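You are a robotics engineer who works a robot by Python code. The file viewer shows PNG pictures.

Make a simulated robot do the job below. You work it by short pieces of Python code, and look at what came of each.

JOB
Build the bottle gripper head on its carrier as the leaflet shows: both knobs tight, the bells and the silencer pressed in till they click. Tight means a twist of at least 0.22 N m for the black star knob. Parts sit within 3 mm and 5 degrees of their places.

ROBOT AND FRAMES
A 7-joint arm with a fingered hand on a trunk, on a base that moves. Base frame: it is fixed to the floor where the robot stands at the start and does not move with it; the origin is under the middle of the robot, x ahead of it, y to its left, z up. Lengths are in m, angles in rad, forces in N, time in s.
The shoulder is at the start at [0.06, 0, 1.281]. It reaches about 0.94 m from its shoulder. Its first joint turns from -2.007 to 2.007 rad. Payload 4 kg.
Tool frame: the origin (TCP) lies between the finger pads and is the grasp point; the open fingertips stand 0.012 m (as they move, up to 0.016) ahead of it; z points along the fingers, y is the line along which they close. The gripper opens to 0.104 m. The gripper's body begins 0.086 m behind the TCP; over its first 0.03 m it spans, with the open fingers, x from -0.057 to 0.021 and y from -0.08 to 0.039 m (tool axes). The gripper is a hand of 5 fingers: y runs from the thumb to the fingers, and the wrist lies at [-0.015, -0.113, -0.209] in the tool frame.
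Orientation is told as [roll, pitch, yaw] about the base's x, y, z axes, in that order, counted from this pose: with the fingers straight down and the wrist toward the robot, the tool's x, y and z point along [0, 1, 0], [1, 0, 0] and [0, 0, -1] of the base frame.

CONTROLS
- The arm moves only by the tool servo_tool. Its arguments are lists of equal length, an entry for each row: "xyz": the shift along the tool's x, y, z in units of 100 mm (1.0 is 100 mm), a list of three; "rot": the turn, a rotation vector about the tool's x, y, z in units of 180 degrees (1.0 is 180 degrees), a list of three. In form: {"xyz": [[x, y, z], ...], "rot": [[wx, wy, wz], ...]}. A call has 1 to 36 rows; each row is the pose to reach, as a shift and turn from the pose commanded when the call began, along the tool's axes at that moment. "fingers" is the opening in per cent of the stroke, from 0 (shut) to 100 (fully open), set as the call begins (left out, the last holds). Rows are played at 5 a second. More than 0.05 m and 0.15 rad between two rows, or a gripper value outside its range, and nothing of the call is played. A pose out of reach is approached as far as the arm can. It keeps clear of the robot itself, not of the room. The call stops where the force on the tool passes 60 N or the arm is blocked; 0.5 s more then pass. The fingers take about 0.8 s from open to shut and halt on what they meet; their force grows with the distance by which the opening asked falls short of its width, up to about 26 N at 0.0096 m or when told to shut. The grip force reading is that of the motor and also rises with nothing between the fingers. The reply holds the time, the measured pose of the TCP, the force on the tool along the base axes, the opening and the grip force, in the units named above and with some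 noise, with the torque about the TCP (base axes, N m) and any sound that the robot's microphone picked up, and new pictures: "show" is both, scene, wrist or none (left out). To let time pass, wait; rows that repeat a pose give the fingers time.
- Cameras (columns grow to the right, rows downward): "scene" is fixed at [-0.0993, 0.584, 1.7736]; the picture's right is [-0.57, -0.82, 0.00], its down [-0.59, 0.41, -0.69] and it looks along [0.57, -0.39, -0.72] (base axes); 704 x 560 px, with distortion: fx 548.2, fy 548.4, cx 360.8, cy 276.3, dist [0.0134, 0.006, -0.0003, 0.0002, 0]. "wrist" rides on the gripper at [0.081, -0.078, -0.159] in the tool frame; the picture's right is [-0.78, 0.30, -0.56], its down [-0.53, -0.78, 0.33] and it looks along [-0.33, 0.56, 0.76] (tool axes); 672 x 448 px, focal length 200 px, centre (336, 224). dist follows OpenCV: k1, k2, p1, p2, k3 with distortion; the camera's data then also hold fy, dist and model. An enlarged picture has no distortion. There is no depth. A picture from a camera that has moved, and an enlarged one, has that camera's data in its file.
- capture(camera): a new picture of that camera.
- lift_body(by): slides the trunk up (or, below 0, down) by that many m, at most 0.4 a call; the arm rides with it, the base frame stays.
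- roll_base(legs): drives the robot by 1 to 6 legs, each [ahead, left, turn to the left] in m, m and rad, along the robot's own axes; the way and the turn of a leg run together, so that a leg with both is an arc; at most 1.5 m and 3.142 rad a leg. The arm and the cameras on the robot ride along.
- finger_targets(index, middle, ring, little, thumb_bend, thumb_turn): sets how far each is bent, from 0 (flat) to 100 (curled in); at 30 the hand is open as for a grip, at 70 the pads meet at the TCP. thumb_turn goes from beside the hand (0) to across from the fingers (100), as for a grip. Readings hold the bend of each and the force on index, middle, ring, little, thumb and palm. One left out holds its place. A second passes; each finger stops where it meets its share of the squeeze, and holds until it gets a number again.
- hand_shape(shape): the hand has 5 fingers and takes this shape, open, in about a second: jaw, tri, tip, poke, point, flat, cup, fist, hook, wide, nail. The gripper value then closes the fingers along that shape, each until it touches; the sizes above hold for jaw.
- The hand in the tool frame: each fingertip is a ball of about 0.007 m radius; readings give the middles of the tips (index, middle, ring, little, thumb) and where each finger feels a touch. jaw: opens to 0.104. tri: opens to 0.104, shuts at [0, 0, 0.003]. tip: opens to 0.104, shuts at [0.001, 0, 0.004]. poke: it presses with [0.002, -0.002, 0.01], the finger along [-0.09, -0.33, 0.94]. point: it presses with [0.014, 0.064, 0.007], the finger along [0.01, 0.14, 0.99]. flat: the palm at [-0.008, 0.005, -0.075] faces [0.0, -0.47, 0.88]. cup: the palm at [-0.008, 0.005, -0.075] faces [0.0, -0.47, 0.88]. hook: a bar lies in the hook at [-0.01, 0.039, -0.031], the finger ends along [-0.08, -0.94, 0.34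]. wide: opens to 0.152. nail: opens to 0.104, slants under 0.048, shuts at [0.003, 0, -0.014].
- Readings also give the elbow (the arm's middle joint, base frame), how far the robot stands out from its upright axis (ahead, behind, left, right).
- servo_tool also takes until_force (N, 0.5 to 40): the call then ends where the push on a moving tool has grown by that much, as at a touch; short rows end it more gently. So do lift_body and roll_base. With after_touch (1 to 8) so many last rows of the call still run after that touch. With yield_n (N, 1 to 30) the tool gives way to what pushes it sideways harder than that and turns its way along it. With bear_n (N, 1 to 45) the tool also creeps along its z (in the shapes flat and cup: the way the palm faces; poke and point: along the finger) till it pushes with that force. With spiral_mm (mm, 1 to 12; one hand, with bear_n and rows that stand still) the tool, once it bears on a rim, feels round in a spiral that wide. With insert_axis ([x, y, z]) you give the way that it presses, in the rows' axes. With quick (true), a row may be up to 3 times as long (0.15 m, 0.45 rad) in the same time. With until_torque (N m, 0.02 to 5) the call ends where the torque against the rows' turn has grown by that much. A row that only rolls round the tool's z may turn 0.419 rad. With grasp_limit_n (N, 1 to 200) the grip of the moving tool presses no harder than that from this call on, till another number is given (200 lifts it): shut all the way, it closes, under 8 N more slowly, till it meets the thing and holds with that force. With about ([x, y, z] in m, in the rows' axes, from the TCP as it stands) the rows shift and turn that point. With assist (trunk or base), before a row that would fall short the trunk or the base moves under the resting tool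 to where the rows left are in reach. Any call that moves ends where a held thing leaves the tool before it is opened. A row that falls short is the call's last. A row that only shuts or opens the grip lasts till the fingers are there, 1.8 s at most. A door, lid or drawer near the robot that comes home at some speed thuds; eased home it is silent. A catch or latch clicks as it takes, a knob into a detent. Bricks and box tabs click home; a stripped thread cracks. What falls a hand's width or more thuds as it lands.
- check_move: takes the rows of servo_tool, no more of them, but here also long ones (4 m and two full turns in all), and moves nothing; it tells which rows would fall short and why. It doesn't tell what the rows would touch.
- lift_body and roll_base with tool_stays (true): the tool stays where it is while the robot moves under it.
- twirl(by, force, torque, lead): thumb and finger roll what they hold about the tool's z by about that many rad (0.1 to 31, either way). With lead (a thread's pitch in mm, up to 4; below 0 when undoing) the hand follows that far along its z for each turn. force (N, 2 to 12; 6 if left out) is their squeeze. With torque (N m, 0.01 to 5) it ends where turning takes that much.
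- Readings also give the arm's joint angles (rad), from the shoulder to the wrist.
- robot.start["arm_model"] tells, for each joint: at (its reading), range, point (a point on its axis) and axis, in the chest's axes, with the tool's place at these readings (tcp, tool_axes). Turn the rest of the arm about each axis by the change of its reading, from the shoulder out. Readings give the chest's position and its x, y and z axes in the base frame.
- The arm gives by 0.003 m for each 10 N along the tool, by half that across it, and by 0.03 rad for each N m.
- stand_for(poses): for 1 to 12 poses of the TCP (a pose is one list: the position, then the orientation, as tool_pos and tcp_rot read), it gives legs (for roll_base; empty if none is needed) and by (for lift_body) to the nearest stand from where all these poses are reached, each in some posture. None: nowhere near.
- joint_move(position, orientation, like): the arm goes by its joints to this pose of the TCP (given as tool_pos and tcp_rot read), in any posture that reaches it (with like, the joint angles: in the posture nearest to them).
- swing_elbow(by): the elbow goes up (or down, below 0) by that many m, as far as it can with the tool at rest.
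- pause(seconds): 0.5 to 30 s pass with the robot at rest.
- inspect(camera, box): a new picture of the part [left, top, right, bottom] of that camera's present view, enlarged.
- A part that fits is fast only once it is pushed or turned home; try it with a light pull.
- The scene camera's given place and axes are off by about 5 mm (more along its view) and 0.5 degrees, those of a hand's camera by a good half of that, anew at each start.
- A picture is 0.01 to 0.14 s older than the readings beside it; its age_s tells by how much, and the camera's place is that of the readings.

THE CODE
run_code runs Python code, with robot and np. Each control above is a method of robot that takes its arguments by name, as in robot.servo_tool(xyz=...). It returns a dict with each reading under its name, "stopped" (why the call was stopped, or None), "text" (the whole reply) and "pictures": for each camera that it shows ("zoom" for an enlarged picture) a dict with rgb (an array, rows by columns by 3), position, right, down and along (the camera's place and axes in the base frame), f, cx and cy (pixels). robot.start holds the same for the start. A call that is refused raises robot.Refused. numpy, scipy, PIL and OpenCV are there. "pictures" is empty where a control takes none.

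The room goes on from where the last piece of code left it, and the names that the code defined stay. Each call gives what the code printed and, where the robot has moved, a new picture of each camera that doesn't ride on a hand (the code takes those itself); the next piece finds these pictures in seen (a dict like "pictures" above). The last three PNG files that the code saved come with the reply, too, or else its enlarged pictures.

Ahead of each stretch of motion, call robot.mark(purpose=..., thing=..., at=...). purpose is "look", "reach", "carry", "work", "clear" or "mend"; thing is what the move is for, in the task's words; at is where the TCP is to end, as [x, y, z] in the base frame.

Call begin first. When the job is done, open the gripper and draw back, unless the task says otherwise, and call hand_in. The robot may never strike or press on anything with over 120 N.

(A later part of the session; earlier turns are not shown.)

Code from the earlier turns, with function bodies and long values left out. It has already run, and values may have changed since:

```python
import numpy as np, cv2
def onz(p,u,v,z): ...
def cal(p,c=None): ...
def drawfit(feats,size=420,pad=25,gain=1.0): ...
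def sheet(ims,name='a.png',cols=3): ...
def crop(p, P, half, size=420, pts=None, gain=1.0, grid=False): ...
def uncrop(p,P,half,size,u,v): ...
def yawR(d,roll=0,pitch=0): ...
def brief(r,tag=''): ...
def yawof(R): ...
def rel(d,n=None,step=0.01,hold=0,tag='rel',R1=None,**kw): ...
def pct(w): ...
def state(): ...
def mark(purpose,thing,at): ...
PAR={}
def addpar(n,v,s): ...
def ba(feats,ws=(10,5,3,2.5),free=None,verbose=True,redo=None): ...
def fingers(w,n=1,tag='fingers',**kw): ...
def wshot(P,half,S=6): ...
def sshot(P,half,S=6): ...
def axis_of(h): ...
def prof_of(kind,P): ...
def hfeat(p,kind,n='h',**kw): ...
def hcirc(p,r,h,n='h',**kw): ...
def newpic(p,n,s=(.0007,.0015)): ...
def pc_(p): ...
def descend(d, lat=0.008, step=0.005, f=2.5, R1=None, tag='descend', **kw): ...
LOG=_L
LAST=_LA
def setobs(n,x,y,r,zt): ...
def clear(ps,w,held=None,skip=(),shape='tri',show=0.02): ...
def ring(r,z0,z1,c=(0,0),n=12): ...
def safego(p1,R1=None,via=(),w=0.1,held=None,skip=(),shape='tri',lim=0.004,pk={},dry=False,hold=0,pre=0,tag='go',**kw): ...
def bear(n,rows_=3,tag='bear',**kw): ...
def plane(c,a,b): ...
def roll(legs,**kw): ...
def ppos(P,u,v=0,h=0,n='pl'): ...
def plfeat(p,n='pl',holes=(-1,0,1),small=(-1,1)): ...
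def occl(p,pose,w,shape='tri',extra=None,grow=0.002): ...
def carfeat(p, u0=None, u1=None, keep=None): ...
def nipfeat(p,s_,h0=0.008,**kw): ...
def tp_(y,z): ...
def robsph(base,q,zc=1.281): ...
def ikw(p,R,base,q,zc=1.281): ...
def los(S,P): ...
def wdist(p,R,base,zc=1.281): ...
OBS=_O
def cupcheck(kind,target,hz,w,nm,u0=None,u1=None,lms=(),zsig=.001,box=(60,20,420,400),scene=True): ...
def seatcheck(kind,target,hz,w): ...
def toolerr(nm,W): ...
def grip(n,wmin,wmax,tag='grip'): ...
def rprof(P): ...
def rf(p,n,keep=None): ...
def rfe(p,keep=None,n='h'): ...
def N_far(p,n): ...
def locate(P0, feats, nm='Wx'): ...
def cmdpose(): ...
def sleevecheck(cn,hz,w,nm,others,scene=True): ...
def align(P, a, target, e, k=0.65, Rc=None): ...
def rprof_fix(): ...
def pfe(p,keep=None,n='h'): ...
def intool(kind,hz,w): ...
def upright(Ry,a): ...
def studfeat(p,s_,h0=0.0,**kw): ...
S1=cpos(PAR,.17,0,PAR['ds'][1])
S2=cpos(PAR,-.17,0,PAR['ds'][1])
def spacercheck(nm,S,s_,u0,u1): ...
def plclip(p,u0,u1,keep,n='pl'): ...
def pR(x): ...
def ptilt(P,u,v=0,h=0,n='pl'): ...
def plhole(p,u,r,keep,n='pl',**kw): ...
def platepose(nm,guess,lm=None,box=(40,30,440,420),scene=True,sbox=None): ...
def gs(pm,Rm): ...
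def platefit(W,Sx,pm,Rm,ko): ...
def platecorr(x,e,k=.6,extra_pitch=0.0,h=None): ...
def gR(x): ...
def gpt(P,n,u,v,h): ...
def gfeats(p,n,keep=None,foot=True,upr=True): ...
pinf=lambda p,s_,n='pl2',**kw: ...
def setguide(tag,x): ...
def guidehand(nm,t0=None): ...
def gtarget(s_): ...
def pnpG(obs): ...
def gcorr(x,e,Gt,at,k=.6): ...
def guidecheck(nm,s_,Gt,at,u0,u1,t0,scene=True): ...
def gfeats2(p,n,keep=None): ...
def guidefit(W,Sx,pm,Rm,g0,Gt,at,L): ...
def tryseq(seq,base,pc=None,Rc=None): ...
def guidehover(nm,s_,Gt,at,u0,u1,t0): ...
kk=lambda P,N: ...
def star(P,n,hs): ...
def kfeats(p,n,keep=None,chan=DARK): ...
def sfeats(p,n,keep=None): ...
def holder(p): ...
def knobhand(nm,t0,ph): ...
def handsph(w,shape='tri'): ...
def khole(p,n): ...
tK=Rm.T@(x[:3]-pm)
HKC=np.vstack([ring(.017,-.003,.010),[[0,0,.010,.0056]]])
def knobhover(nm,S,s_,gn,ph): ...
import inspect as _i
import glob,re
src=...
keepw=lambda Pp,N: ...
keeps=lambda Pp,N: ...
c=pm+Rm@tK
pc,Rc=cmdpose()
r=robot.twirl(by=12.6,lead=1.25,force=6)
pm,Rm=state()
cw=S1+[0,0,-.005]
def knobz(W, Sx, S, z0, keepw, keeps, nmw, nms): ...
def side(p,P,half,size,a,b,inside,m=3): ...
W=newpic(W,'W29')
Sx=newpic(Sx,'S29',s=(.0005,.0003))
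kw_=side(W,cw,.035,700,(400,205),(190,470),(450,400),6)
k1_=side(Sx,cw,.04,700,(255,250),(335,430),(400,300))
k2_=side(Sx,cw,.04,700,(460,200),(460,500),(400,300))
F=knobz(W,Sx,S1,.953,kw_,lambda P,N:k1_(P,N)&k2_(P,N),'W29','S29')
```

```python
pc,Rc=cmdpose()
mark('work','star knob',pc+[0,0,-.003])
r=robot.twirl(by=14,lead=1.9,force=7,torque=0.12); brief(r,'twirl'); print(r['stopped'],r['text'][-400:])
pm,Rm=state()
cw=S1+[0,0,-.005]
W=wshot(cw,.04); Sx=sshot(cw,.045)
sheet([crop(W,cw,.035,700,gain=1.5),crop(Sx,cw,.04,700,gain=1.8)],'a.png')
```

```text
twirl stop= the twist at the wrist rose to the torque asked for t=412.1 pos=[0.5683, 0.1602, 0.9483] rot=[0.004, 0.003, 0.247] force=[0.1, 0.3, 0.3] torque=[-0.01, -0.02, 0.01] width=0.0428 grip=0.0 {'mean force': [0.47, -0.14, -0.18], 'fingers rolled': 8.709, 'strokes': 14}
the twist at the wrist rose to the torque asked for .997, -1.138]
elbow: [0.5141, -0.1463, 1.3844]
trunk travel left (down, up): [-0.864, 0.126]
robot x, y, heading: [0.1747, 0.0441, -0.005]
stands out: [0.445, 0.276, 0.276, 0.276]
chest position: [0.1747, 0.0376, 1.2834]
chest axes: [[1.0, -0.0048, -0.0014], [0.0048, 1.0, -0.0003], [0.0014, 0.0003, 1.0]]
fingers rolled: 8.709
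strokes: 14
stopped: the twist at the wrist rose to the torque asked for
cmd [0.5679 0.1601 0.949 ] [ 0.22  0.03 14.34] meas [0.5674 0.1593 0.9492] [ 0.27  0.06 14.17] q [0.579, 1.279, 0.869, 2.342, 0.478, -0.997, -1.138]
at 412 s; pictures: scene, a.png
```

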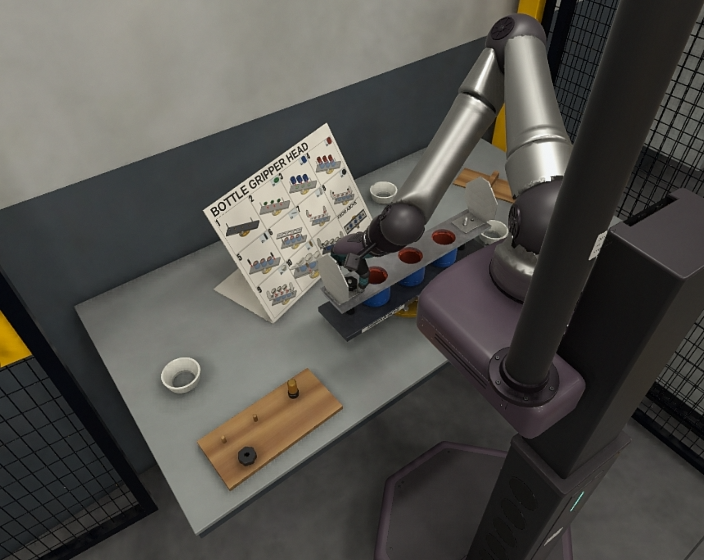

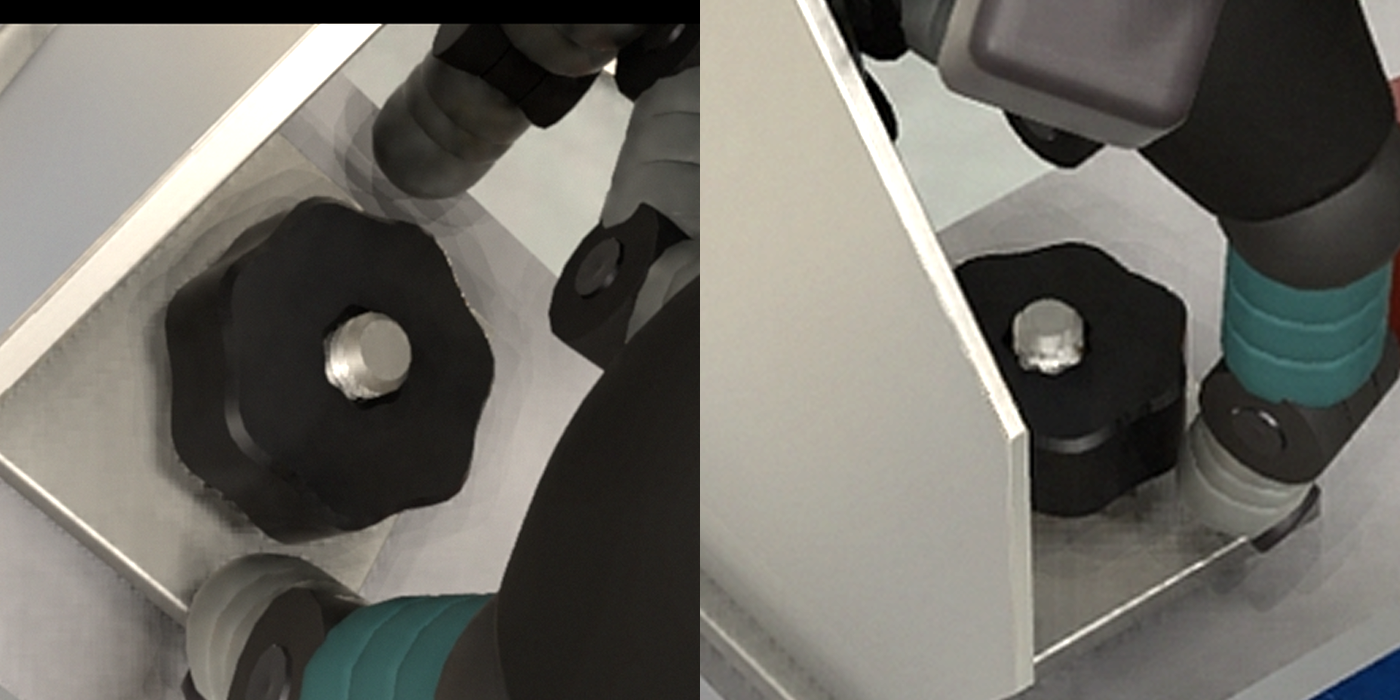

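```python
uw=uncrop(W,cw,.035,700,386,345); Pst=onz(cal(W),*uw,0.9551); print('stud top seen',Pst,'in tool',Rm.T@(Pst-pm))
us=uncrop(Sx,cw,.04,700,349,320); print('scene',onz(cal(Sx),*us,0.9551))
W=newpic(W,'W30',s=(.002,.003)); Sx=newpic(Sx,'S30',s=(.0005,.0003))
ko=occl(W,(pm,Rm),.043,'tip',grow=0)
L=gfeats2(W,'GB',occl(W,(pm,Rm),.043,'tip',grow=.004))
k1_=side(Sx,cw,.04,700,(255,260),(335,430),(400,300)); k2_=side(Sx,cw,.04,700,(480,200),(480,500),(400,300))
addpar('K',[S1[0],S1[1],.9523,0,0,0],[.0002,.0002,.003,.002,.002,.3])
best=[]
for ph in np.arange(0,51.4,8.5):
    addpar('K',[S1[0]-.0004,S1[1]+.0003,.9523,0,0,np.radians(ph)],[.0002,.0002,.003,.002,.002,.3]); F=kfeats(Sx,'K',lambda P,N:k1_(P,N)&k2_(P,N)); ba(F,ws=(10,6,4,3),free=['K'],verbose=False)
    best.append((sum((abs(f['d'])<1.2).sum() for f in F),PAR['K'].copy()))
print([(int(b[0]),b[1][2].round(4),b[1][5].round(2)) for b in best])
x=max(best,key=lambda b:b[0])[1]; addpar('K',x,[.0003,.0003,.003,.002,.002,.3]); F=kfeats(Sx,'K',lambda P,N:k1_(P,N)&k2_(P,N))+kfeats(W,'K',ko); ba(F,ws=(14,8,4,3),free=['K','W30'])
sheet(drawfit(F,700,20,2.2),'a.png')
```

```text
stud top seen [0.5666 0.1602 0.9551] in tool [ 0.0011 -0.0006 -0.0059]
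scene [0.5662 0.1614 0.9551]
[(14, np.float64(0.952), np.float64(0.06)), (14, np.float64(0.952), np.float64(0.06)), (14, np.float64(0.952), np.float64(0.06)), (14, np.float64(0.952), np.float64(0.06)), (13, np.float64(0.952), np.float64(0.97)), (14, np.float64(0.952), np.float64(0.96)), (14, np.float64(0.952), np.float64(0.96))]
K [ 0.5662  0.1618  0.952   0.001  -0.0006  0.0592] +- [0.25 0.19 0.31 1.94 1.95 7.18]
W30 [-0.0009 -0.0014 -0.0015  0.0003  0.0004 -0.0003] +- [0.57 0.53 0.52 2.62 2.83 2.89]
S30/knob 14/14:0.11; W30/knob 70/73:0.24
at 412 s; pictures: a.png
```

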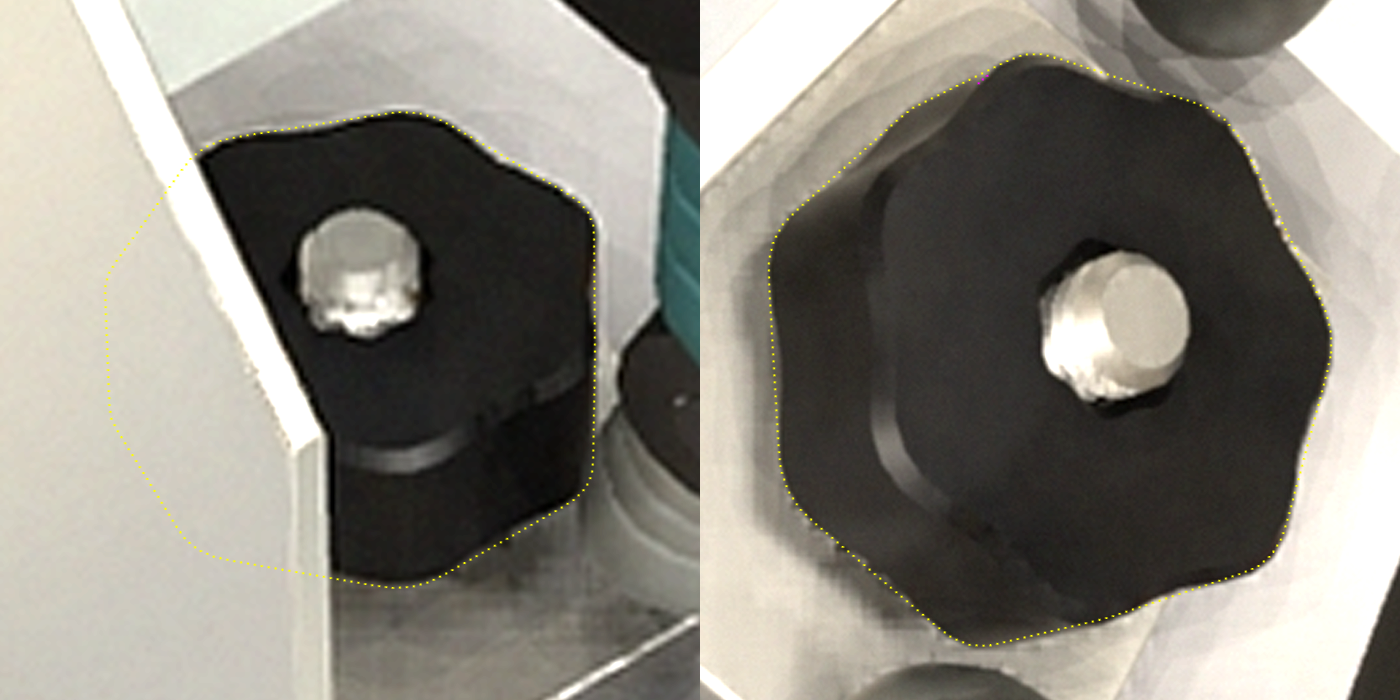

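```python
pc,Rc=cmdpose()
print('zero',robot.start.keys() if False else '',LAST['r']['wrist_torque'],LAST['r']['fingertips'])
d=Rc@np.array([.0009,.0004,0]); d[2]=0
mark('work','star knob',pc+d)
r=rel(d,n=2,hold=3,fingers=0,grasp_limit_n=22,tag='grip'); print(r['fingertips'],r['finger forces'],r['touch'])
if r['finger_force']>12 and 0.02<r['gripper_width']<0.04:
    r=rel([0,0,0],n=20,R1=yawR(-13),until_torque=0.30,tag='twist'); print(r['text'])
pm,Rm=state()
W=wshot(cw,.04); Sx=sshot(cw,.045)
sheet([crop(W,cw,.035,700,gain=1.5),crop(Sx,cw,.04,700,gain=1.8)],'a.png')
```

```text
zero  [-0.01, -0.02, 0.01] [[-0.0003, 0.0282, 0.0047], [-0.0089, -0.0034, -0.0479], [-0.0249, -0.0074, -0.056], [-0.0362, -0.0087, -0.0623], [0.0007, -0.0299, 0.0028]]
grip stop=  t=414.1 pos=[0.5681, 0.1608, 0.95] rot=[0.004, 0.002, 0.248] force=[-1.7, -0.3, 0.3] torque=[0.01, 0.02, 0.04] width=0.0225 grip=22.0 {'mean force': [-1.35, -0.36, 0.13]}
[[0.0004, 0.0183, 0.0038], [-0.0092, -0.0036, -0.0564], [-0.0245, -0.0061, -0.0637], [-0.0361, -0.0075, -0.0693], [-0.0007, -0.0219, 0.0027]] [20.9, 0.1, 0.0, 0.1, 22.2, 0.0] [[-0.0014, 0.0146, 0.0041], None, None, None, [-0.0002, -0.0176, 0.0038]]
twist stop= stopped in row 20: the torque grew by the amount asked; the commanded pose is now the meas t=420.8 pos=[0.5665, 0.1578, 0.9495] rot=[-0.003, 0.003, -0.186] force=[0.1, -6.1, 1.1] torque=[-0.02, -0.07, 0.28] width=0.0223 grip=21.9 
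t: 420.8
tool_pos: [0.5665, 0.1578, 0.9495]
tcp_rot: [-0.003, 0.003, -0.186]
force: [0.1, -6.1, 1.1]
wrist_torque: [-0.02, -0.07, 0.28]
gripper_width: 0.0223
finger_force: 21.9
shape: tip
bend: [61.0, 100.0, 100.0, 100.0, 59.0, 100.0]
finger forces: [23.5, 0.0, 0.0, 0.0, 24.4, 0.1]
fingertips: [[0.0053, 0.0195, 0.0051], [-0.0091, -0.0011, -0.0587], [-0.0256, -0.004, -0.0654], [-0.0365, -0.0051, -0.0702], [0.0018, -0.0203, 0.0031]]
touch: [[0.0039, 0.0152, 0.0048], -, -, -, [0.003, -0.0169, 0.0024]]
joint angles: [0.459, 1.386, 0.963, 2.311, 0.71, -1.381, -0.862]
elbow: [0.5419, -0.1147, 1.3467]
joints allow a turn about the tool's z of: [3.316, -4.712]
trunk travel left (down, up): [-0.863, 0.127]
robot x, y, heading: [0.1747, 0.0442, -0.005]
stands out: [0.44, 0.276, 0.276, 0.276]
chest position: [0.1738, 0.0367, 1.2832]
chest axes: [[1.0, -0.0049, -0.0012], [0.0049, 1.0, 0.0005], [0.0012, -0.0005, 1.0]]
stopped in row 20: the torque grew by the amount asked; the commanded pose is now the measured one
cmd [0.5678 0.1602 0.9489] [ -0.07  -0.01 -11.07] meas [0.5656 0.1592 0.9494] [ -0.17   0.01 -10.76] q [0.459, 1.386, 0.963, 2.311, 0.71, -1.381, -0.862]
at 421 s; pictures: scene, a.png
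```

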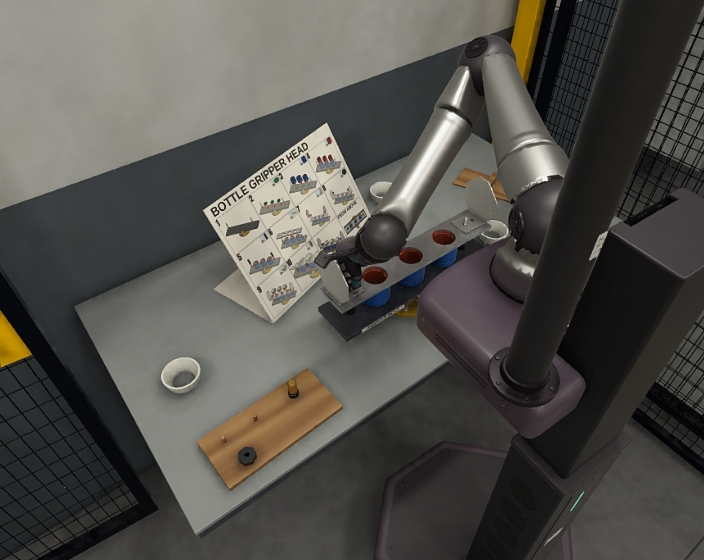

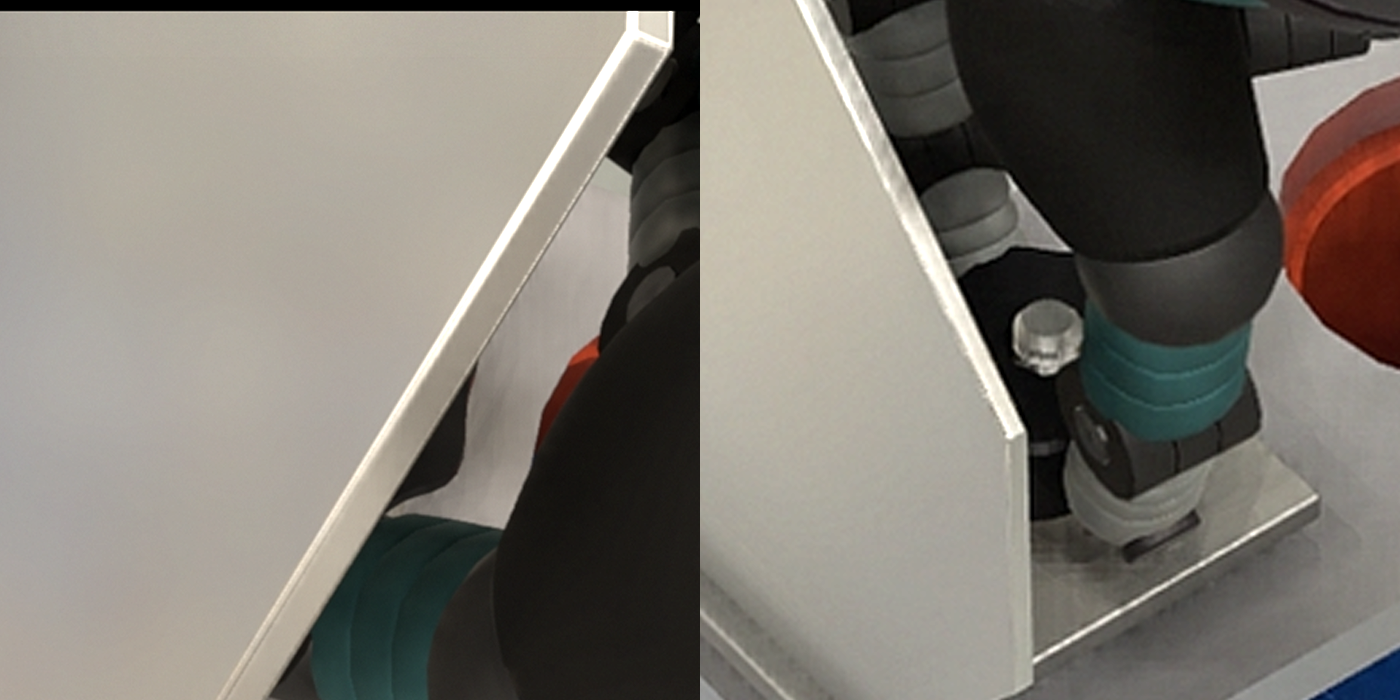

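```python
def ftmean(n=20):
    A=[]
    for i in range(n):
        r=robot.capture(camera='wrist')
        if 'wrist_torque' not in r: print(r.keys()); return
        A.append(r['force']+r['wrist_torque']+r['tool_pos']+[r['t']])
    A=np.array(A); print('mean',A.mean(0).round(4),'sd',A.std(0).round(4)); return A
A=ftmean()
```

```text
dict_keys(['stopped', 'text', 'taken', 'pictures'])
at 421 s; pictures: none, as the robot has not moved
```

```python
A=[]
for i in range(3):
    r=robot.pause(seconds=0.5); A.append(r['force']+r['wrist_torque']); LAST['r']=r
print(np.array(A),r['text'][-300:],r['t'])
```

```text
[[-0.3  -3.7   0.7  -0.02 -0.05  0.36]
 [-0.4  -4.8   0.6  -0.02 -0.06  0.35]
 [ 0.7  -3.4  -0.2  -0.01 -0.07  0.35]] , -0.864]
elbow: [0.5409, -0.1173, 1.3476]
trunk travel left (down, up): [-0.863, 0.127]
robot x, y, heading: [0.1747, 0.0441, -0.005]
stands out: [0.44, 0.276, 0.276, 0.276]
chest position: [0.1741, 0.0372, 1.2832]
chest axes: [[1.0, -0.0048, -0.0015], [0.0048, 1.0, 0.0001], [0.0015, -0.0001, 1.0]] 422.3
at 422 s; pictures: scene
```

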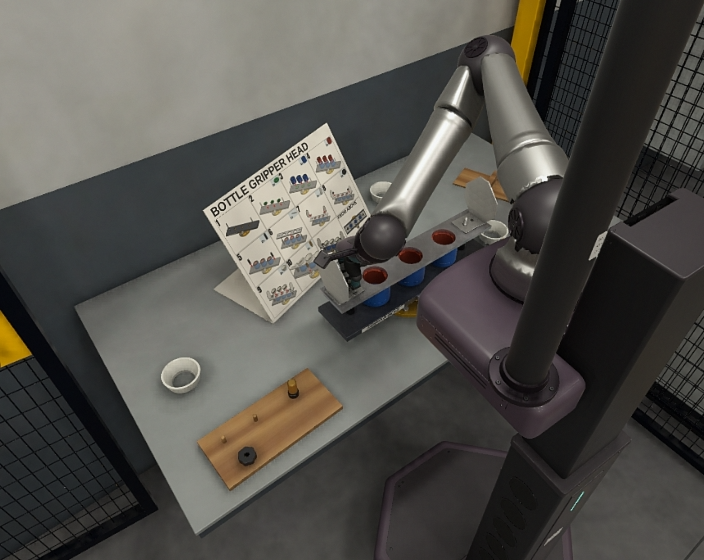

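```python
K2=np.array([.406,.4975,.8321]); Sk=sshot(K2,.035); Sk=newpic(Sk,'S31',s=(.0001,.0001))
best=[]
for ph in np.arange(0,51.4,8.5):
    addpar('k2',[*K2,0,0,np.radians(ph)],[.004,.004,.0002,.001,.001,.3]); F=kfeats(Sk,'k2'); ba(F,ws=(16,10,6,4,3),free=['k2'],verbose=False)
    best.append((sum((abs(f['d'])<1.2).sum() for f in F),PAR['k2'].copy()))
print([(int(b[0]),b[1].round(4).tolist()) for b in best])
x=max(best,key=lambda b:b[0])[1]; addpar('k2',x,[.004,.004,.0002,.001,.001,.3]); F=kfeats(Sk,'k2'); ba(F,ws=(4,3,3),free=['k2'])
print('valleys',np.degrees(PAR['k2'][5])+25.71+51.43*np.arange(-4,2))
sheet(drawfit(F,600,30,1.8),'a.png')
print({k:tuple(np.round(v,3)) for k,v in OBS.items()})
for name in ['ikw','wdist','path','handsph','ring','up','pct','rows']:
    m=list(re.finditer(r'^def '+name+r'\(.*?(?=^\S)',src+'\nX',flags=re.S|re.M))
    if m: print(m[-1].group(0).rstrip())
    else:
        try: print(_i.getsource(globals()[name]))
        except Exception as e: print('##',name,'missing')
```

```text
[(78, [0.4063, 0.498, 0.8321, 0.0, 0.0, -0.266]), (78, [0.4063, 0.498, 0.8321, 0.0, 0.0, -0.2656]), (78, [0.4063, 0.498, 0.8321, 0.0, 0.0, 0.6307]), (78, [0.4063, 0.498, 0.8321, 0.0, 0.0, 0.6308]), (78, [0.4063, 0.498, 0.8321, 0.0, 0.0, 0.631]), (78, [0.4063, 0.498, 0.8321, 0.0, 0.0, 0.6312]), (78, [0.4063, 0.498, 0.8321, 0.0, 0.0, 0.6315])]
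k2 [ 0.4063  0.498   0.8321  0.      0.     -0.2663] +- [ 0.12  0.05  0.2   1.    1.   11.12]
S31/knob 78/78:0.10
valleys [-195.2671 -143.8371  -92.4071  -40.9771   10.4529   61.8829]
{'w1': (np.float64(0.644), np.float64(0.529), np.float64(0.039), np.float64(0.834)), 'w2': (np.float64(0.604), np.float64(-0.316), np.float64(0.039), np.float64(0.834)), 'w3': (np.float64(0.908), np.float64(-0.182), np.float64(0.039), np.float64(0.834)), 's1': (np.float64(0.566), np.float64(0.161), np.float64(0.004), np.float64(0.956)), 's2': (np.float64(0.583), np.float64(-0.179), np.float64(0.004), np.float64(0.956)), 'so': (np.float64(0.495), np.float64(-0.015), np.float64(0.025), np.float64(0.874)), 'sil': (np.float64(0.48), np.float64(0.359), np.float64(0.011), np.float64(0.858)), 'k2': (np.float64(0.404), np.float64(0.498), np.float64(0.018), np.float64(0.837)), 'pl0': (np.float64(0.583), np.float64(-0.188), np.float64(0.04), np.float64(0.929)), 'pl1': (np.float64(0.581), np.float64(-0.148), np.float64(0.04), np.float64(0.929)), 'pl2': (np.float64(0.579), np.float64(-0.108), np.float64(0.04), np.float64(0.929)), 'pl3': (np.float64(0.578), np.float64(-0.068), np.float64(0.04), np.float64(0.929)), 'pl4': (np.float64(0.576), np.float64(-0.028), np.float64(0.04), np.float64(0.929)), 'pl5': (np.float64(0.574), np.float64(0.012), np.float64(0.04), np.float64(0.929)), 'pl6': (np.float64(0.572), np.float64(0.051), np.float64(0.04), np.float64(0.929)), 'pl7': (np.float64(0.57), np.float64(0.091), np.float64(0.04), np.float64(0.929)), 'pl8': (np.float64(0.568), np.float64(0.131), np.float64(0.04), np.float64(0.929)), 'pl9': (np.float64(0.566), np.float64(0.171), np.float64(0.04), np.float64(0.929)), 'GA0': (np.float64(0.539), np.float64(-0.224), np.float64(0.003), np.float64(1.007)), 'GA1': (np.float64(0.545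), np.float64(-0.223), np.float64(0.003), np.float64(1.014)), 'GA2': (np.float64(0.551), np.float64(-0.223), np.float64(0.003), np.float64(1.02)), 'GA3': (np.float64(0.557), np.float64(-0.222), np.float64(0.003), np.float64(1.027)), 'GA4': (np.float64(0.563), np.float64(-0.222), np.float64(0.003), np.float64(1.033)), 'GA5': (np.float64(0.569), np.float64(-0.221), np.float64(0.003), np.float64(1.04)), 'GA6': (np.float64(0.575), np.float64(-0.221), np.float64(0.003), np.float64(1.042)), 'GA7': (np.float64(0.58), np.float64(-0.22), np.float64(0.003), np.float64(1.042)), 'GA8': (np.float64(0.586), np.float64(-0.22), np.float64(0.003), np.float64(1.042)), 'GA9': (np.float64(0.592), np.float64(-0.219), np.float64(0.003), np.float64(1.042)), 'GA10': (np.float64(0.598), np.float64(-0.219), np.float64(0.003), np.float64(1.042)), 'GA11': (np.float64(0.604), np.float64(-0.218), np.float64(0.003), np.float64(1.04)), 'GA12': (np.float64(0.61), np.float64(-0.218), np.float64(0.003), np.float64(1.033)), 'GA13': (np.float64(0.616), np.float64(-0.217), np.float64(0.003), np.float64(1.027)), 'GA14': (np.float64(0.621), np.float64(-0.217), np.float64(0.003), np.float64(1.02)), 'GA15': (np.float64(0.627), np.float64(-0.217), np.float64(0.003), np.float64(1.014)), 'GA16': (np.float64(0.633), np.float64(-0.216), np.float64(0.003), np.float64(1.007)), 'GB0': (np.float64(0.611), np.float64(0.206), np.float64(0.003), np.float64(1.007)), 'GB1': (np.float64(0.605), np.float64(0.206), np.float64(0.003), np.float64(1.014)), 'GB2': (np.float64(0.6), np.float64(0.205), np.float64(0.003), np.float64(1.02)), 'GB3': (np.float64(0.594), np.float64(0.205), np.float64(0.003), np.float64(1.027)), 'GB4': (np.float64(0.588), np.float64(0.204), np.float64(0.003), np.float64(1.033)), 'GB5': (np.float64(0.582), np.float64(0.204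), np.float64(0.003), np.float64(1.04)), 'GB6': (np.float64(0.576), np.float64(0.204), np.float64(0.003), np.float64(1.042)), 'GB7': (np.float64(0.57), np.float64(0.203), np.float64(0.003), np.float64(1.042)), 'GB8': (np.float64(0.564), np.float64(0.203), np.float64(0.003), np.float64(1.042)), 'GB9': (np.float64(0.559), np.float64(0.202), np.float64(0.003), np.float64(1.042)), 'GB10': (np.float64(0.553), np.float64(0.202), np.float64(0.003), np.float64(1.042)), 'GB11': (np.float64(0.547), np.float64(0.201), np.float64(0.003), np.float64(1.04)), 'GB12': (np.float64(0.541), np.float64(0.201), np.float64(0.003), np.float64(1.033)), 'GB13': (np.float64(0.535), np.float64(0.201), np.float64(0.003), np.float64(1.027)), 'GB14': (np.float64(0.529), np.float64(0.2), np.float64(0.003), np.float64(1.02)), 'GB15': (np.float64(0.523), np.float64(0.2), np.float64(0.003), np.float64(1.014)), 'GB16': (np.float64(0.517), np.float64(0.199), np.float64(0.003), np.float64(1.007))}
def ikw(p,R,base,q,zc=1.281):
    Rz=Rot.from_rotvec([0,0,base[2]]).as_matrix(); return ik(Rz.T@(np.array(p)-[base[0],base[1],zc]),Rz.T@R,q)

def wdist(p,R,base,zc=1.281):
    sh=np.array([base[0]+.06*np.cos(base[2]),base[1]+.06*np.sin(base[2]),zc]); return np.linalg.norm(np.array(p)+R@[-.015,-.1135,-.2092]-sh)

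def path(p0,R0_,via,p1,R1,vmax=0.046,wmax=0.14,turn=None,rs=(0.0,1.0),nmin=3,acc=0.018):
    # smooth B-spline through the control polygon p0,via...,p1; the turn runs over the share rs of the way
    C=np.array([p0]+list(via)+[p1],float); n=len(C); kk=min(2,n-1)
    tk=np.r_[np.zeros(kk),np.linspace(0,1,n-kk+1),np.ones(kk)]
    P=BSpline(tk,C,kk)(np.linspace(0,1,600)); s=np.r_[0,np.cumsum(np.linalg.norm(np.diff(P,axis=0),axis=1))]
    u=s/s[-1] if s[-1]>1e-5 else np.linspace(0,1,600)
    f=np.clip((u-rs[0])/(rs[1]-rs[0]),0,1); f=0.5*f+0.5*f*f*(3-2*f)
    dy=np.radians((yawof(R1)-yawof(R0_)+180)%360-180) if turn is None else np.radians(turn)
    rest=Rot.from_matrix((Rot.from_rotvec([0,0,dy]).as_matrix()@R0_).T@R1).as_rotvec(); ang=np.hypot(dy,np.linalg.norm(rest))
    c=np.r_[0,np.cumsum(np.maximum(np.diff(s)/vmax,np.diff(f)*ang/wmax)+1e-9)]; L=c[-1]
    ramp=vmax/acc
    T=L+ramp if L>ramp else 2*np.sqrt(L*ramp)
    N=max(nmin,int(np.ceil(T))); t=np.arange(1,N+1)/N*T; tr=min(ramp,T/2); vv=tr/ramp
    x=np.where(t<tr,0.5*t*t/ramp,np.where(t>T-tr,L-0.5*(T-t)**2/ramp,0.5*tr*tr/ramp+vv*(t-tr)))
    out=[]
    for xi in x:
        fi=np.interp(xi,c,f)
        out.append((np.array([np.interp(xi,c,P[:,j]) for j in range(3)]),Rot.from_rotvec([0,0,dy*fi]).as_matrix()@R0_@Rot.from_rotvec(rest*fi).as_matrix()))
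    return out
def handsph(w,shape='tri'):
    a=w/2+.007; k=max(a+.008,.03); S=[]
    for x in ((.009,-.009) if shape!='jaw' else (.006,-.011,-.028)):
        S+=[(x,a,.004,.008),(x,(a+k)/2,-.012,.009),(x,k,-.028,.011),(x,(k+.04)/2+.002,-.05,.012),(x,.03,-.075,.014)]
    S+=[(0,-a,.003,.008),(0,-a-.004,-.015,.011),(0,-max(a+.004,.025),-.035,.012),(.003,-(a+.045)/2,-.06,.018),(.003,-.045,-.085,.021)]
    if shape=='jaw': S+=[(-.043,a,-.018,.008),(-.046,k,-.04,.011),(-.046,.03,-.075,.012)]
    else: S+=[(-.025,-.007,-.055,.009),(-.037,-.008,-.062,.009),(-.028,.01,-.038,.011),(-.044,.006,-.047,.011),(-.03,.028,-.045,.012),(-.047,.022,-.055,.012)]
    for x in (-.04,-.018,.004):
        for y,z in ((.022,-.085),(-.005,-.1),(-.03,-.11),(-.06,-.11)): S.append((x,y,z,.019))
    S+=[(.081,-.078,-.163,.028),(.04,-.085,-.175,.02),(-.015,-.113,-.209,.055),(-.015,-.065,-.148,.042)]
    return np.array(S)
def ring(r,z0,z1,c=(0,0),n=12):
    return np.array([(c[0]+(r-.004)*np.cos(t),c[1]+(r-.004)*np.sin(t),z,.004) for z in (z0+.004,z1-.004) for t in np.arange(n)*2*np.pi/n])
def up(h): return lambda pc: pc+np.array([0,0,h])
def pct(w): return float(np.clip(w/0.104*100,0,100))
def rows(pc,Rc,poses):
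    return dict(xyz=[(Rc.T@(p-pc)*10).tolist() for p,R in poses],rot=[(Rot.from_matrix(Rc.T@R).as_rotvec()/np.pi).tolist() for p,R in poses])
at 422 s; pictures: a.png
```

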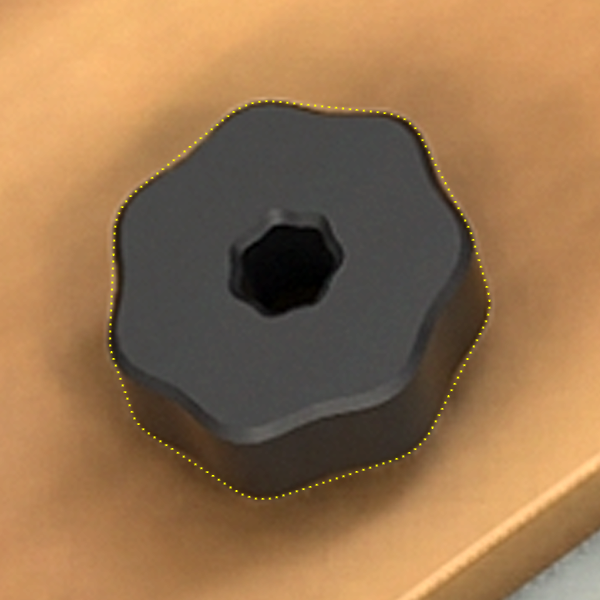

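```python
K2=PAR['k2'][:3].copy(); setobs('k2',K2[0],K2[1],.018,.8325); setobs('k1',S1[0],S1[1],.017,.952)
pc,Rc=cmdpose(); R1=yawR(-41); ph=np.array([K2[0],K2[1],.858])-R1@np.array([0,-.0005,0])
via=[pc+[0,0,.06],pc+[-.01,0,.135],[.47,.30,1.09],[ph[0],ph[1],.97]]
ps=safego(ph,R1,via=via,w=.048,shape='tip',skip=('k1','s1','pl8','pl9'),pre=2,pk=dict(rs=(.25,.85)),dry=True)
print(np.array([p for p,R in ps]).round(3))
```

```text
18 rows; clearance {'k2': (0.017, 17, 0), 'GB6': (0.019, 0, 30), 'GB7': (0.017, 0, 30), 'GB8': (0.016, 0, 30), 'GB9': (0.016, 0, 30), 'GB10': (0.017, 0, 31), 'GB11': (0.013, 0, 14), 'GB12': (0.01, 0, 14), 'GB13': (0.008, 0, 14), 'GB14': (0.008, 0, 14), 'GB15': (0.009, 1, 13), 'GB16': (0.011, 0, 13)} | every row is in reach
[[0.568 0.16  0.949]
 [0.568 0.16  0.949]
 [0.568 0.16  0.958]
 [0.567 0.16  0.984]
 [0.565 0.16  1.026]
 [0.555 0.168 1.068]
 [0.531 0.203 1.084]
 [0.507 0.241 1.087]
 [0.486 0.281 1.082]
 [0.467 0.32  1.07 ]
 [0.452 0.359 1.052]
 [0.439 0.397 1.031]
 [0.427 0.433 1.005]
 [0.418 0.463 0.973]
 [0.411 0.484 0.934]
 [0.407 0.495 0.893]
 [0.407 0.497 0.867]
 [0.407 0.498 0.858]]
at 422 s; pictures: scene
```

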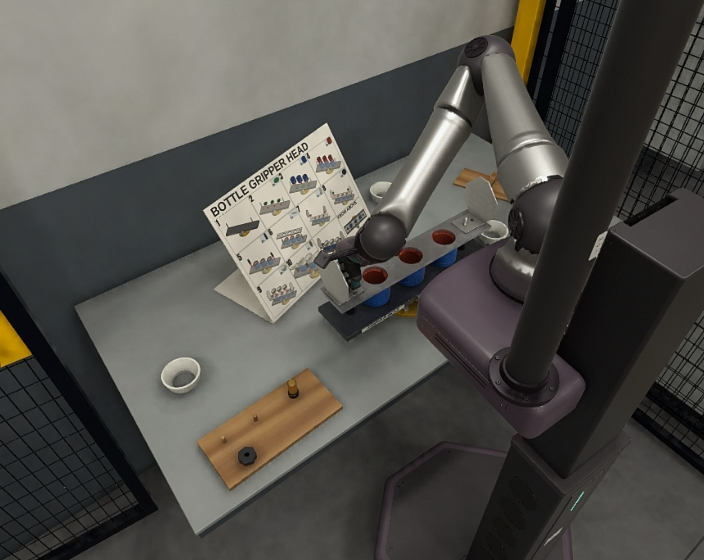

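```python
mark('clear','star knob',pc)
fingers(.048,n=2,tag='open')
mark('reach','star knob',[K2[0],K2[1],.829])
safego(ph,R1,via=via,w=.048,shape='tip',skip=('k1','s1','pl8','pl9'),pk=dict(rs=(.25,.85)))
pm,Rm=state(); W=newpic(wshot(K2,.05),'W32')
addpar('h',[*K2,0,0,PAR['k2'][5]],[.01,.01,.0006,.002,.002,.02]); H=kfeats(W,'h',occl(W,(pm,Rm),.048,'tip',grow=0)); ba(H,ws=(16,9,5,3),free=['h'])
t=Rm.T@(PAR['h'][:3]-pm); pc,Rc=LOG[-1][3:5]; print('in tool',t,'by cmd',Rc.T@(K2-pc),LAST['r']['fingertips'])
Sx=sshot(S1,.06)
sheet(drawfit(H,600,120,1.6)+[crop(Sx,S1,.06,600,gain=1.6)],'a.png')
```

```text
open stop=  t=424.6 pos=[0.5669, 0.1605, 0.9482] rot=[-0.004, 0.004, -0.182] force=[0.4, -0.5, 0.3] torque=[0.0, -0.07, 0.03] width=0.0491 grip=0.1 {'mean force': [0.45, -0.53, 0.13]}
   tips [[0.0002, 0.0311, 0.0042], [-0.0088, -0.0039, -0.0473], [-0.0247, -0.0066, -0.0553], [-0.0352, -0.0079, -0.062], [-0.0002, -0.032, 0.0031]] [0.0, 0.0, 0.0, 0.0, 0.1, 0.1]
16 rows; clearance {'k2': (0.017, 15, 0), 'GB7': (0.02, 0, 30), 'GB8': (0.019, 0, 30), 'GB9': (0.019, 0, 30), 'GB10': (0.017, 0, 13), 'GB11': (0.013, 0, 14), 'GB12': (0.011, 0, 14), 'GB13': (0.009, 0, 13), 'GB14': (0.009, 0, 13), 'GB15': (0.01, 0, 13), 'GB16': (0.013, 0, 13)} | every row is in reach
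go stop=  t=428.2 pos=[0.4054, 0.4982, 0.8578] rot=[0.002, -0.002, -0.714] force=[-0.2, 0.7, 0.0] torque=[-0.02, 0.0, -0.02] width=0.049 grip=0.2 
   elbow [0.4562, 0.3055, 1.2586] q [-0.874, 1.632, 0.981, 1.253, 1.511, -1.614, -0.271]
cmd [0.4065 0.4975 0.8581] [ -0.    -0.02 -40.99] meas [0.4062 0.499  0.8586] [  0.03  -0.3  -41.02] q [-0.874, 1.632, 0.981, 1.253, 1.511, -1.614, -0.271]
h [ 0.4061  0.4983  0.8318 -0.0004 -0.0001 -0.2551] +- [0.03 0.15 0.25 1.95 1.98 6.42]
W32/knob 106/119:0.27
in tool [-0.0006  0.0003  0.0268] by cmd [ 0.0002 -0.0005  0.026 ] [[0.0002, 0.0311, 0.0042], [-0.0088, -0.0039, -0.0473], [-0.0245, -0.0067, -0.055], [-0.0352, -0.0079, -0.062], [-0.0002, -0.032, 0.0031]]
at 428 s; pictures: scene, a.png
```

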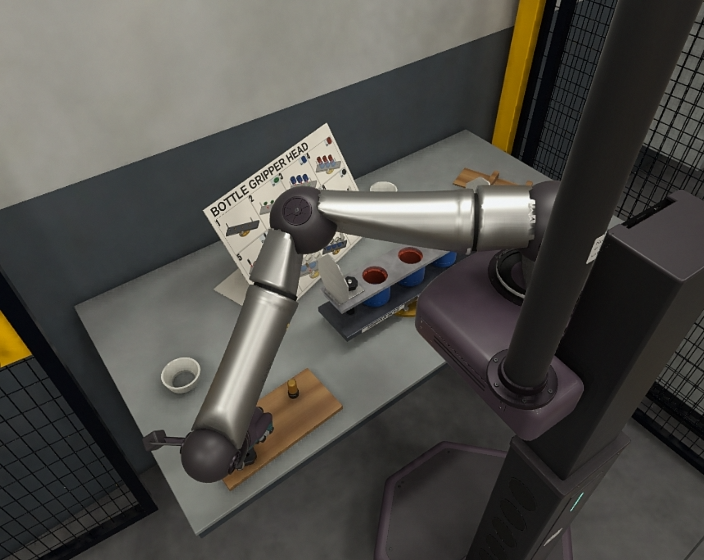

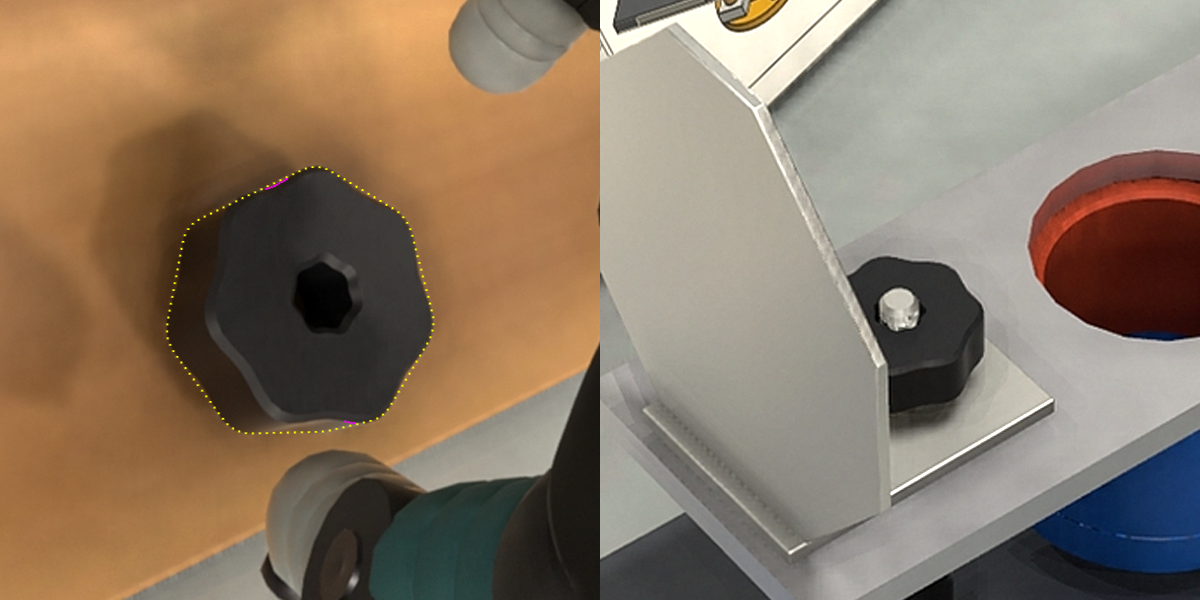

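```python
d=Rc@np.array([-.0003,.0002,0]); d[2]=-.029
r=descend(d,step=.008,f=4,fingers=pct(.044))
assert not r['stopped']
r=grip(6,.024,.036)
pm,Rm=state(); W=newpic(wshot(K2,.04),'W33')
addpar('h',[*K2,0,0,PAR['k2'][5]],[.003,.003,.0006,.002,.002,.1]); H=kfeats(W,'h',occl(W,(pm,Rm),.028,'tip',grow=-.001)); ba(H,ws=(16,9,5,3),free=['h'])
tK=Rm.T@(PAR['h'][:3]-pm); print('in tool',tK)
sheet(drawfit(H,600,60,1.6),'a.png')
R2=yawR(-177.2); p2=np.array([S2[0],S2[1],.976])-R2@np.array([tK[0],tK[1],0])
pc,Rc=cmdpose()
via=[pc+[0,0,.10],[.44,.42,1.07],[.56,.22,1.12],[.60,-.02,1.09],[p2[0],p2[1]+.015,1.07],[p2[0],p2[1],1.03]]
ps=safego(p2,R2,via=via,w=.028,shape='tip',held=HKC,skip=('k2','s2'),pk=dict(rs=(.1,.8),turn=-136.2),dry=True)
print(np.array([[*p,yawof(R)] for p,R in ps]).round(3))
```

```text
descend stop=  t=430.1 pos=[0.4067, 0.4975, 0.8299] rot=[0.004, -0.002, -0.714] force=[0.3, -0.3, 0.0] torque=[-0.01, -0.01, -0.01] width=0.0422 grip=0.0 
grip stop=  t=432.4 pos=[0.4065, 0.497, 0.8296] rot=[0.004, -0.002, -0.714] force=[0.1, -0.2, 0.1] torque=[0.0, -0.02, -0.01] width=0.0234 grip=5.7 {'mean force': [0.12, 0.02, 0.23]}
   tips [[-0.0001, 0.019, 0.0038], [-0.0079, -0.0039, -0.058], [-0.0246, -0.0065, -0.0642], [-0.0356, -0.006, -0.0701], [-0.0003, -0.0223, 0.0036]] [6.0, 0.0, 0.0, 0.1, 5.9, 0.1]
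   touch [[0.0007, 0.0145, 0.0032], None, None, None, [-0.0014, -0.0168, 0.004]]
Traceback (most recent call last):
  File "code132", line 4, in <module>
    r=grip(6,.024,.036)
  File "code57", line 6, in grip
    assert wmin<r['gripper_width']<wmax and r['finger_force']>0.5*n, 'grip not as expected'
           ^^^^^^^^^^^^^^^^^^^^^^^^^^^^^^^^^^^^^^^^^^^^^^^^^^^^^^^^
AssertionError: grip not as expected
at 432 s; pictures: scene
```

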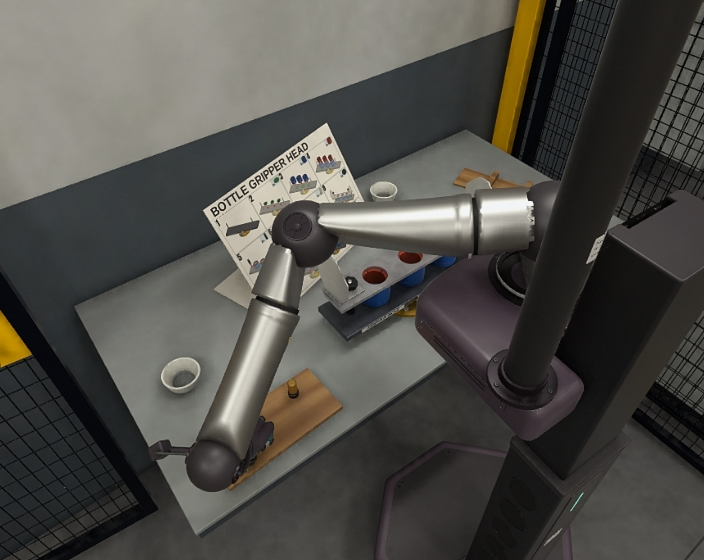

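```python
pm,Rm=state(); W=newpic(wshot(K2,.04),'W33')
addpar('h',[*K2,0,0,PAR['k2'][5]],[.003,.003,.0006,.002,.002,.1]); H=kfeats(W,'h',occl(W,(pm,Rm),.028,'tip',grow=-.001)); ba(H,ws=(16,9,5,3),free=['h'])
tK=Rm.T@(PAR['h'][:3]-pm); print('in tool',tK)
sheet(drawfit(H,600,60,1.6),'a.png')
R2=yawR(-177.2); p2=np.array([S2[0],S2[1],.978])-R2@np.array([tK[0],tK[1],0])
pc,Rc=cmdpose()
via=[pc+[0,0,.10],[.44,.42,1.07],[.56,.22,1.12],[.60,-.02,1.09],[p2[0],p2[1]+.015,1.07],[p2[0],p2[1],1.03]]
ps=safego(p2,R2,via=via,w=.028,shape='tip',held=HKC,skip=('k2','s2'),pk=dict(rs=(.1,.8),turn=-136.2),dry=True)
print(np.array([[*p,yawof(R)] for p,R in ps]).round(3))
```

```text
cmd [0.4065 0.4972 0.8291] [ -0.    -0.02 -40.99] meas [0.405  0.4973 0.8285] [  0.07  -0.23 -41.01] q [-0.897, 1.688, 0.956, 1.196, 1.489, -1.576, -0.276]
h [ 0.4036  0.4987  0.8323  0.0001  0.     -0.0096] +- [ 0.07  0.28  0.39  1.96  1.99 10.  ]
W33/knob 30/61:0.23
in tool [ 0.0002 -0.0019 -0.0038]
27 rows; clearance {'GA11': (0.019, 26, 13), 'GA12': (0.018, 26, 13), 'GA13': (0.019, 26, 13)} | every row is in reach
[[   0.407    0.497    0.838  -40.991]
 [   0.407    0.496    0.864  -40.991]
 [   0.409    0.491    0.906  -40.991]
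 [   0.414    0.48     0.95   -43.992]
 [   0.421    0.463    0.991  -50.448]
 [   0.432    0.44     1.027  -58.191]
 [   0.446    0.413    1.053  -66.094]
 [   0.462    0.386    1.07   -73.997]
 [   0.477    0.358    1.083  -81.899]
 [   0.493    0.331    1.092  -89.802]
 [   0.509    0.304    1.099  -97.705]
 [   0.524    0.277    1.104 -105.608]
 [   0.537    0.249    1.107 -113.511]
 [   0.548    0.22     1.11  -121.414]
 [   0.559    0.19     1.111 -129.317]
 [   0.568    0.158    1.11  -137.22 ]
 [   0.575    0.125    1.108 -145.122]
 [   0.582    0.089    1.104 -153.025]
 [   0.587    0.05     1.099 -160.928]
 [   0.592    0.005    1.093 -168.582]
 [   0.594   -0.04     1.087 -174.849]
 [   0.591   -0.084    1.081 -177.2  ]
 [   0.586   -0.129    1.073 -177.2  ]
 [   0.581   -0.169    1.054 -177.2  ]
 [   0.581   -0.177    1.013 -177.2  ]
 [   0.581   -0.178    0.987 -177.2  ]
 [   0.581   -0.178    0.978 -177.2  ]]
at 432 s; pictures: scene, a.png
```

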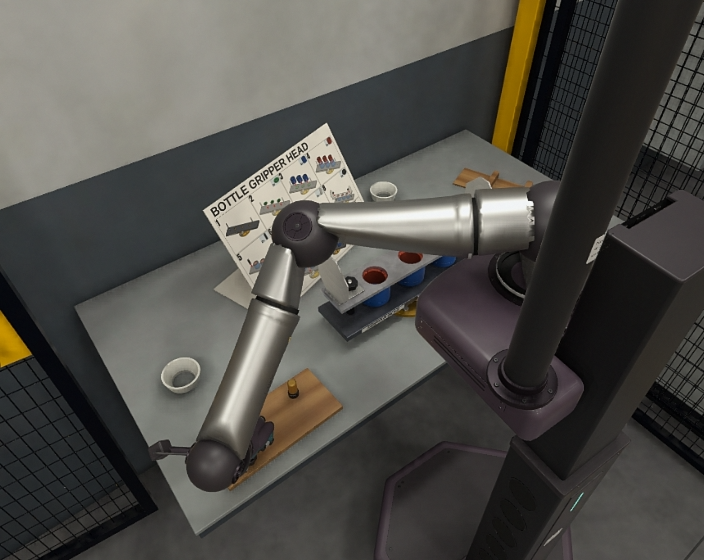

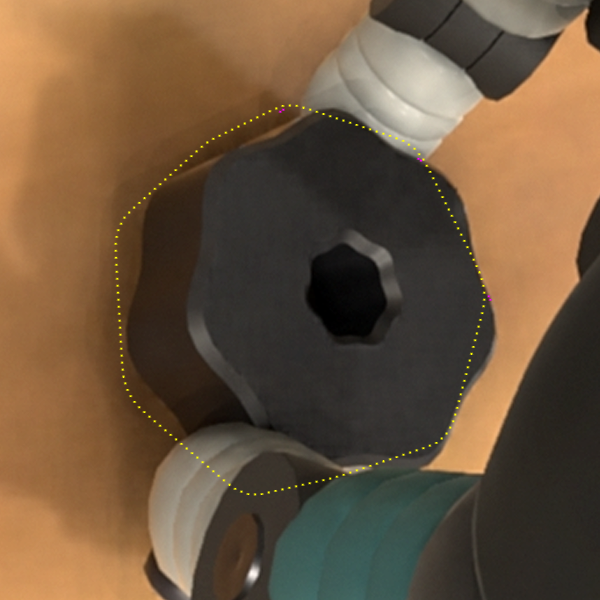

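```python
tK=np.array([0.0002,-.0013,-.0032]); p2=np.array([S2[0],S2[1],.978])-R2@np.array([tK[0],tK[1],0])
via=[pc+[0,0,.10],[.44,.42,1.07],[.56,.22,1.12],[.60,-.02,1.09],[p2[0],p2[1]+.015,1.07],[p2[0],p2[1],1.03]]
mark('carry','star knob',[p2[0],p2[1],.954])
safego(p2,R2,via=via,w=.028,shape='tip',held=HKC,skip=('k2','s2'),pk=dict(rs=(.1,.8),turn=-136.2,acc=.013))
OBS.pop('k2')
pm,Rm=state(); print(LAST['r']['fingertips'],LAST['r']['touch'])
c=pm+Rm@tK; cw=c-[0,0,.01]
W=wshot(c-[0,0,.02],.075); Sx=sshot(cw,.045)
sheet([crop(W,cw,.035,700,gain=1.5),crop(Sx,cw,.04,700,gain=1.8)],'a.png')
```

```text
28 rows; clearance {'GA11': (0.019, 27, 13), 'GA12': (0.018, 27, 13), 'GA13': (0.019, 27, 13)} | every row is in reach
go stop= stopped in row 7: the held thing left the tool; the commanded pose is now the measured one t=434.0 pos=[0.4152, 0.4817, 0.9434] rot=[0.0, -0.001, -0.772] force=[0.5, -0.6, 0.0] torque=[-0.04, 0.03, 0.03] width=0.0078 grip=0.0 
   elbow [0.4817, 0.2816, 1.3178] q [-0.777, 1.48, 1.061, 1.412, 1.602, -1.712, -0.227]
Traceback (most recent call last):
  File "code134", line 4, in <module>
    safego(p2,R2,via=via,w=.028,shape='tip',held=HKC,skip=('k2','s2'),pk=dict(rs=(.1,.8),turn=-136.2,acc=.013))
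    ~~~~~~^^^^^^^^^^^^^^^^^^^^^^^^^^^^^^^^^^^^^^^^^^^^^^^^^^^^^^^^^^^^^^^^^^^^^^^^^^^^^^^^^^^^^^^^^^^^^^^^^^^^^
Exception: stopped: stopped in row 7: the held thing left the tool; the commanded pose is now the measured one
at 434 s; pictures: scene
```

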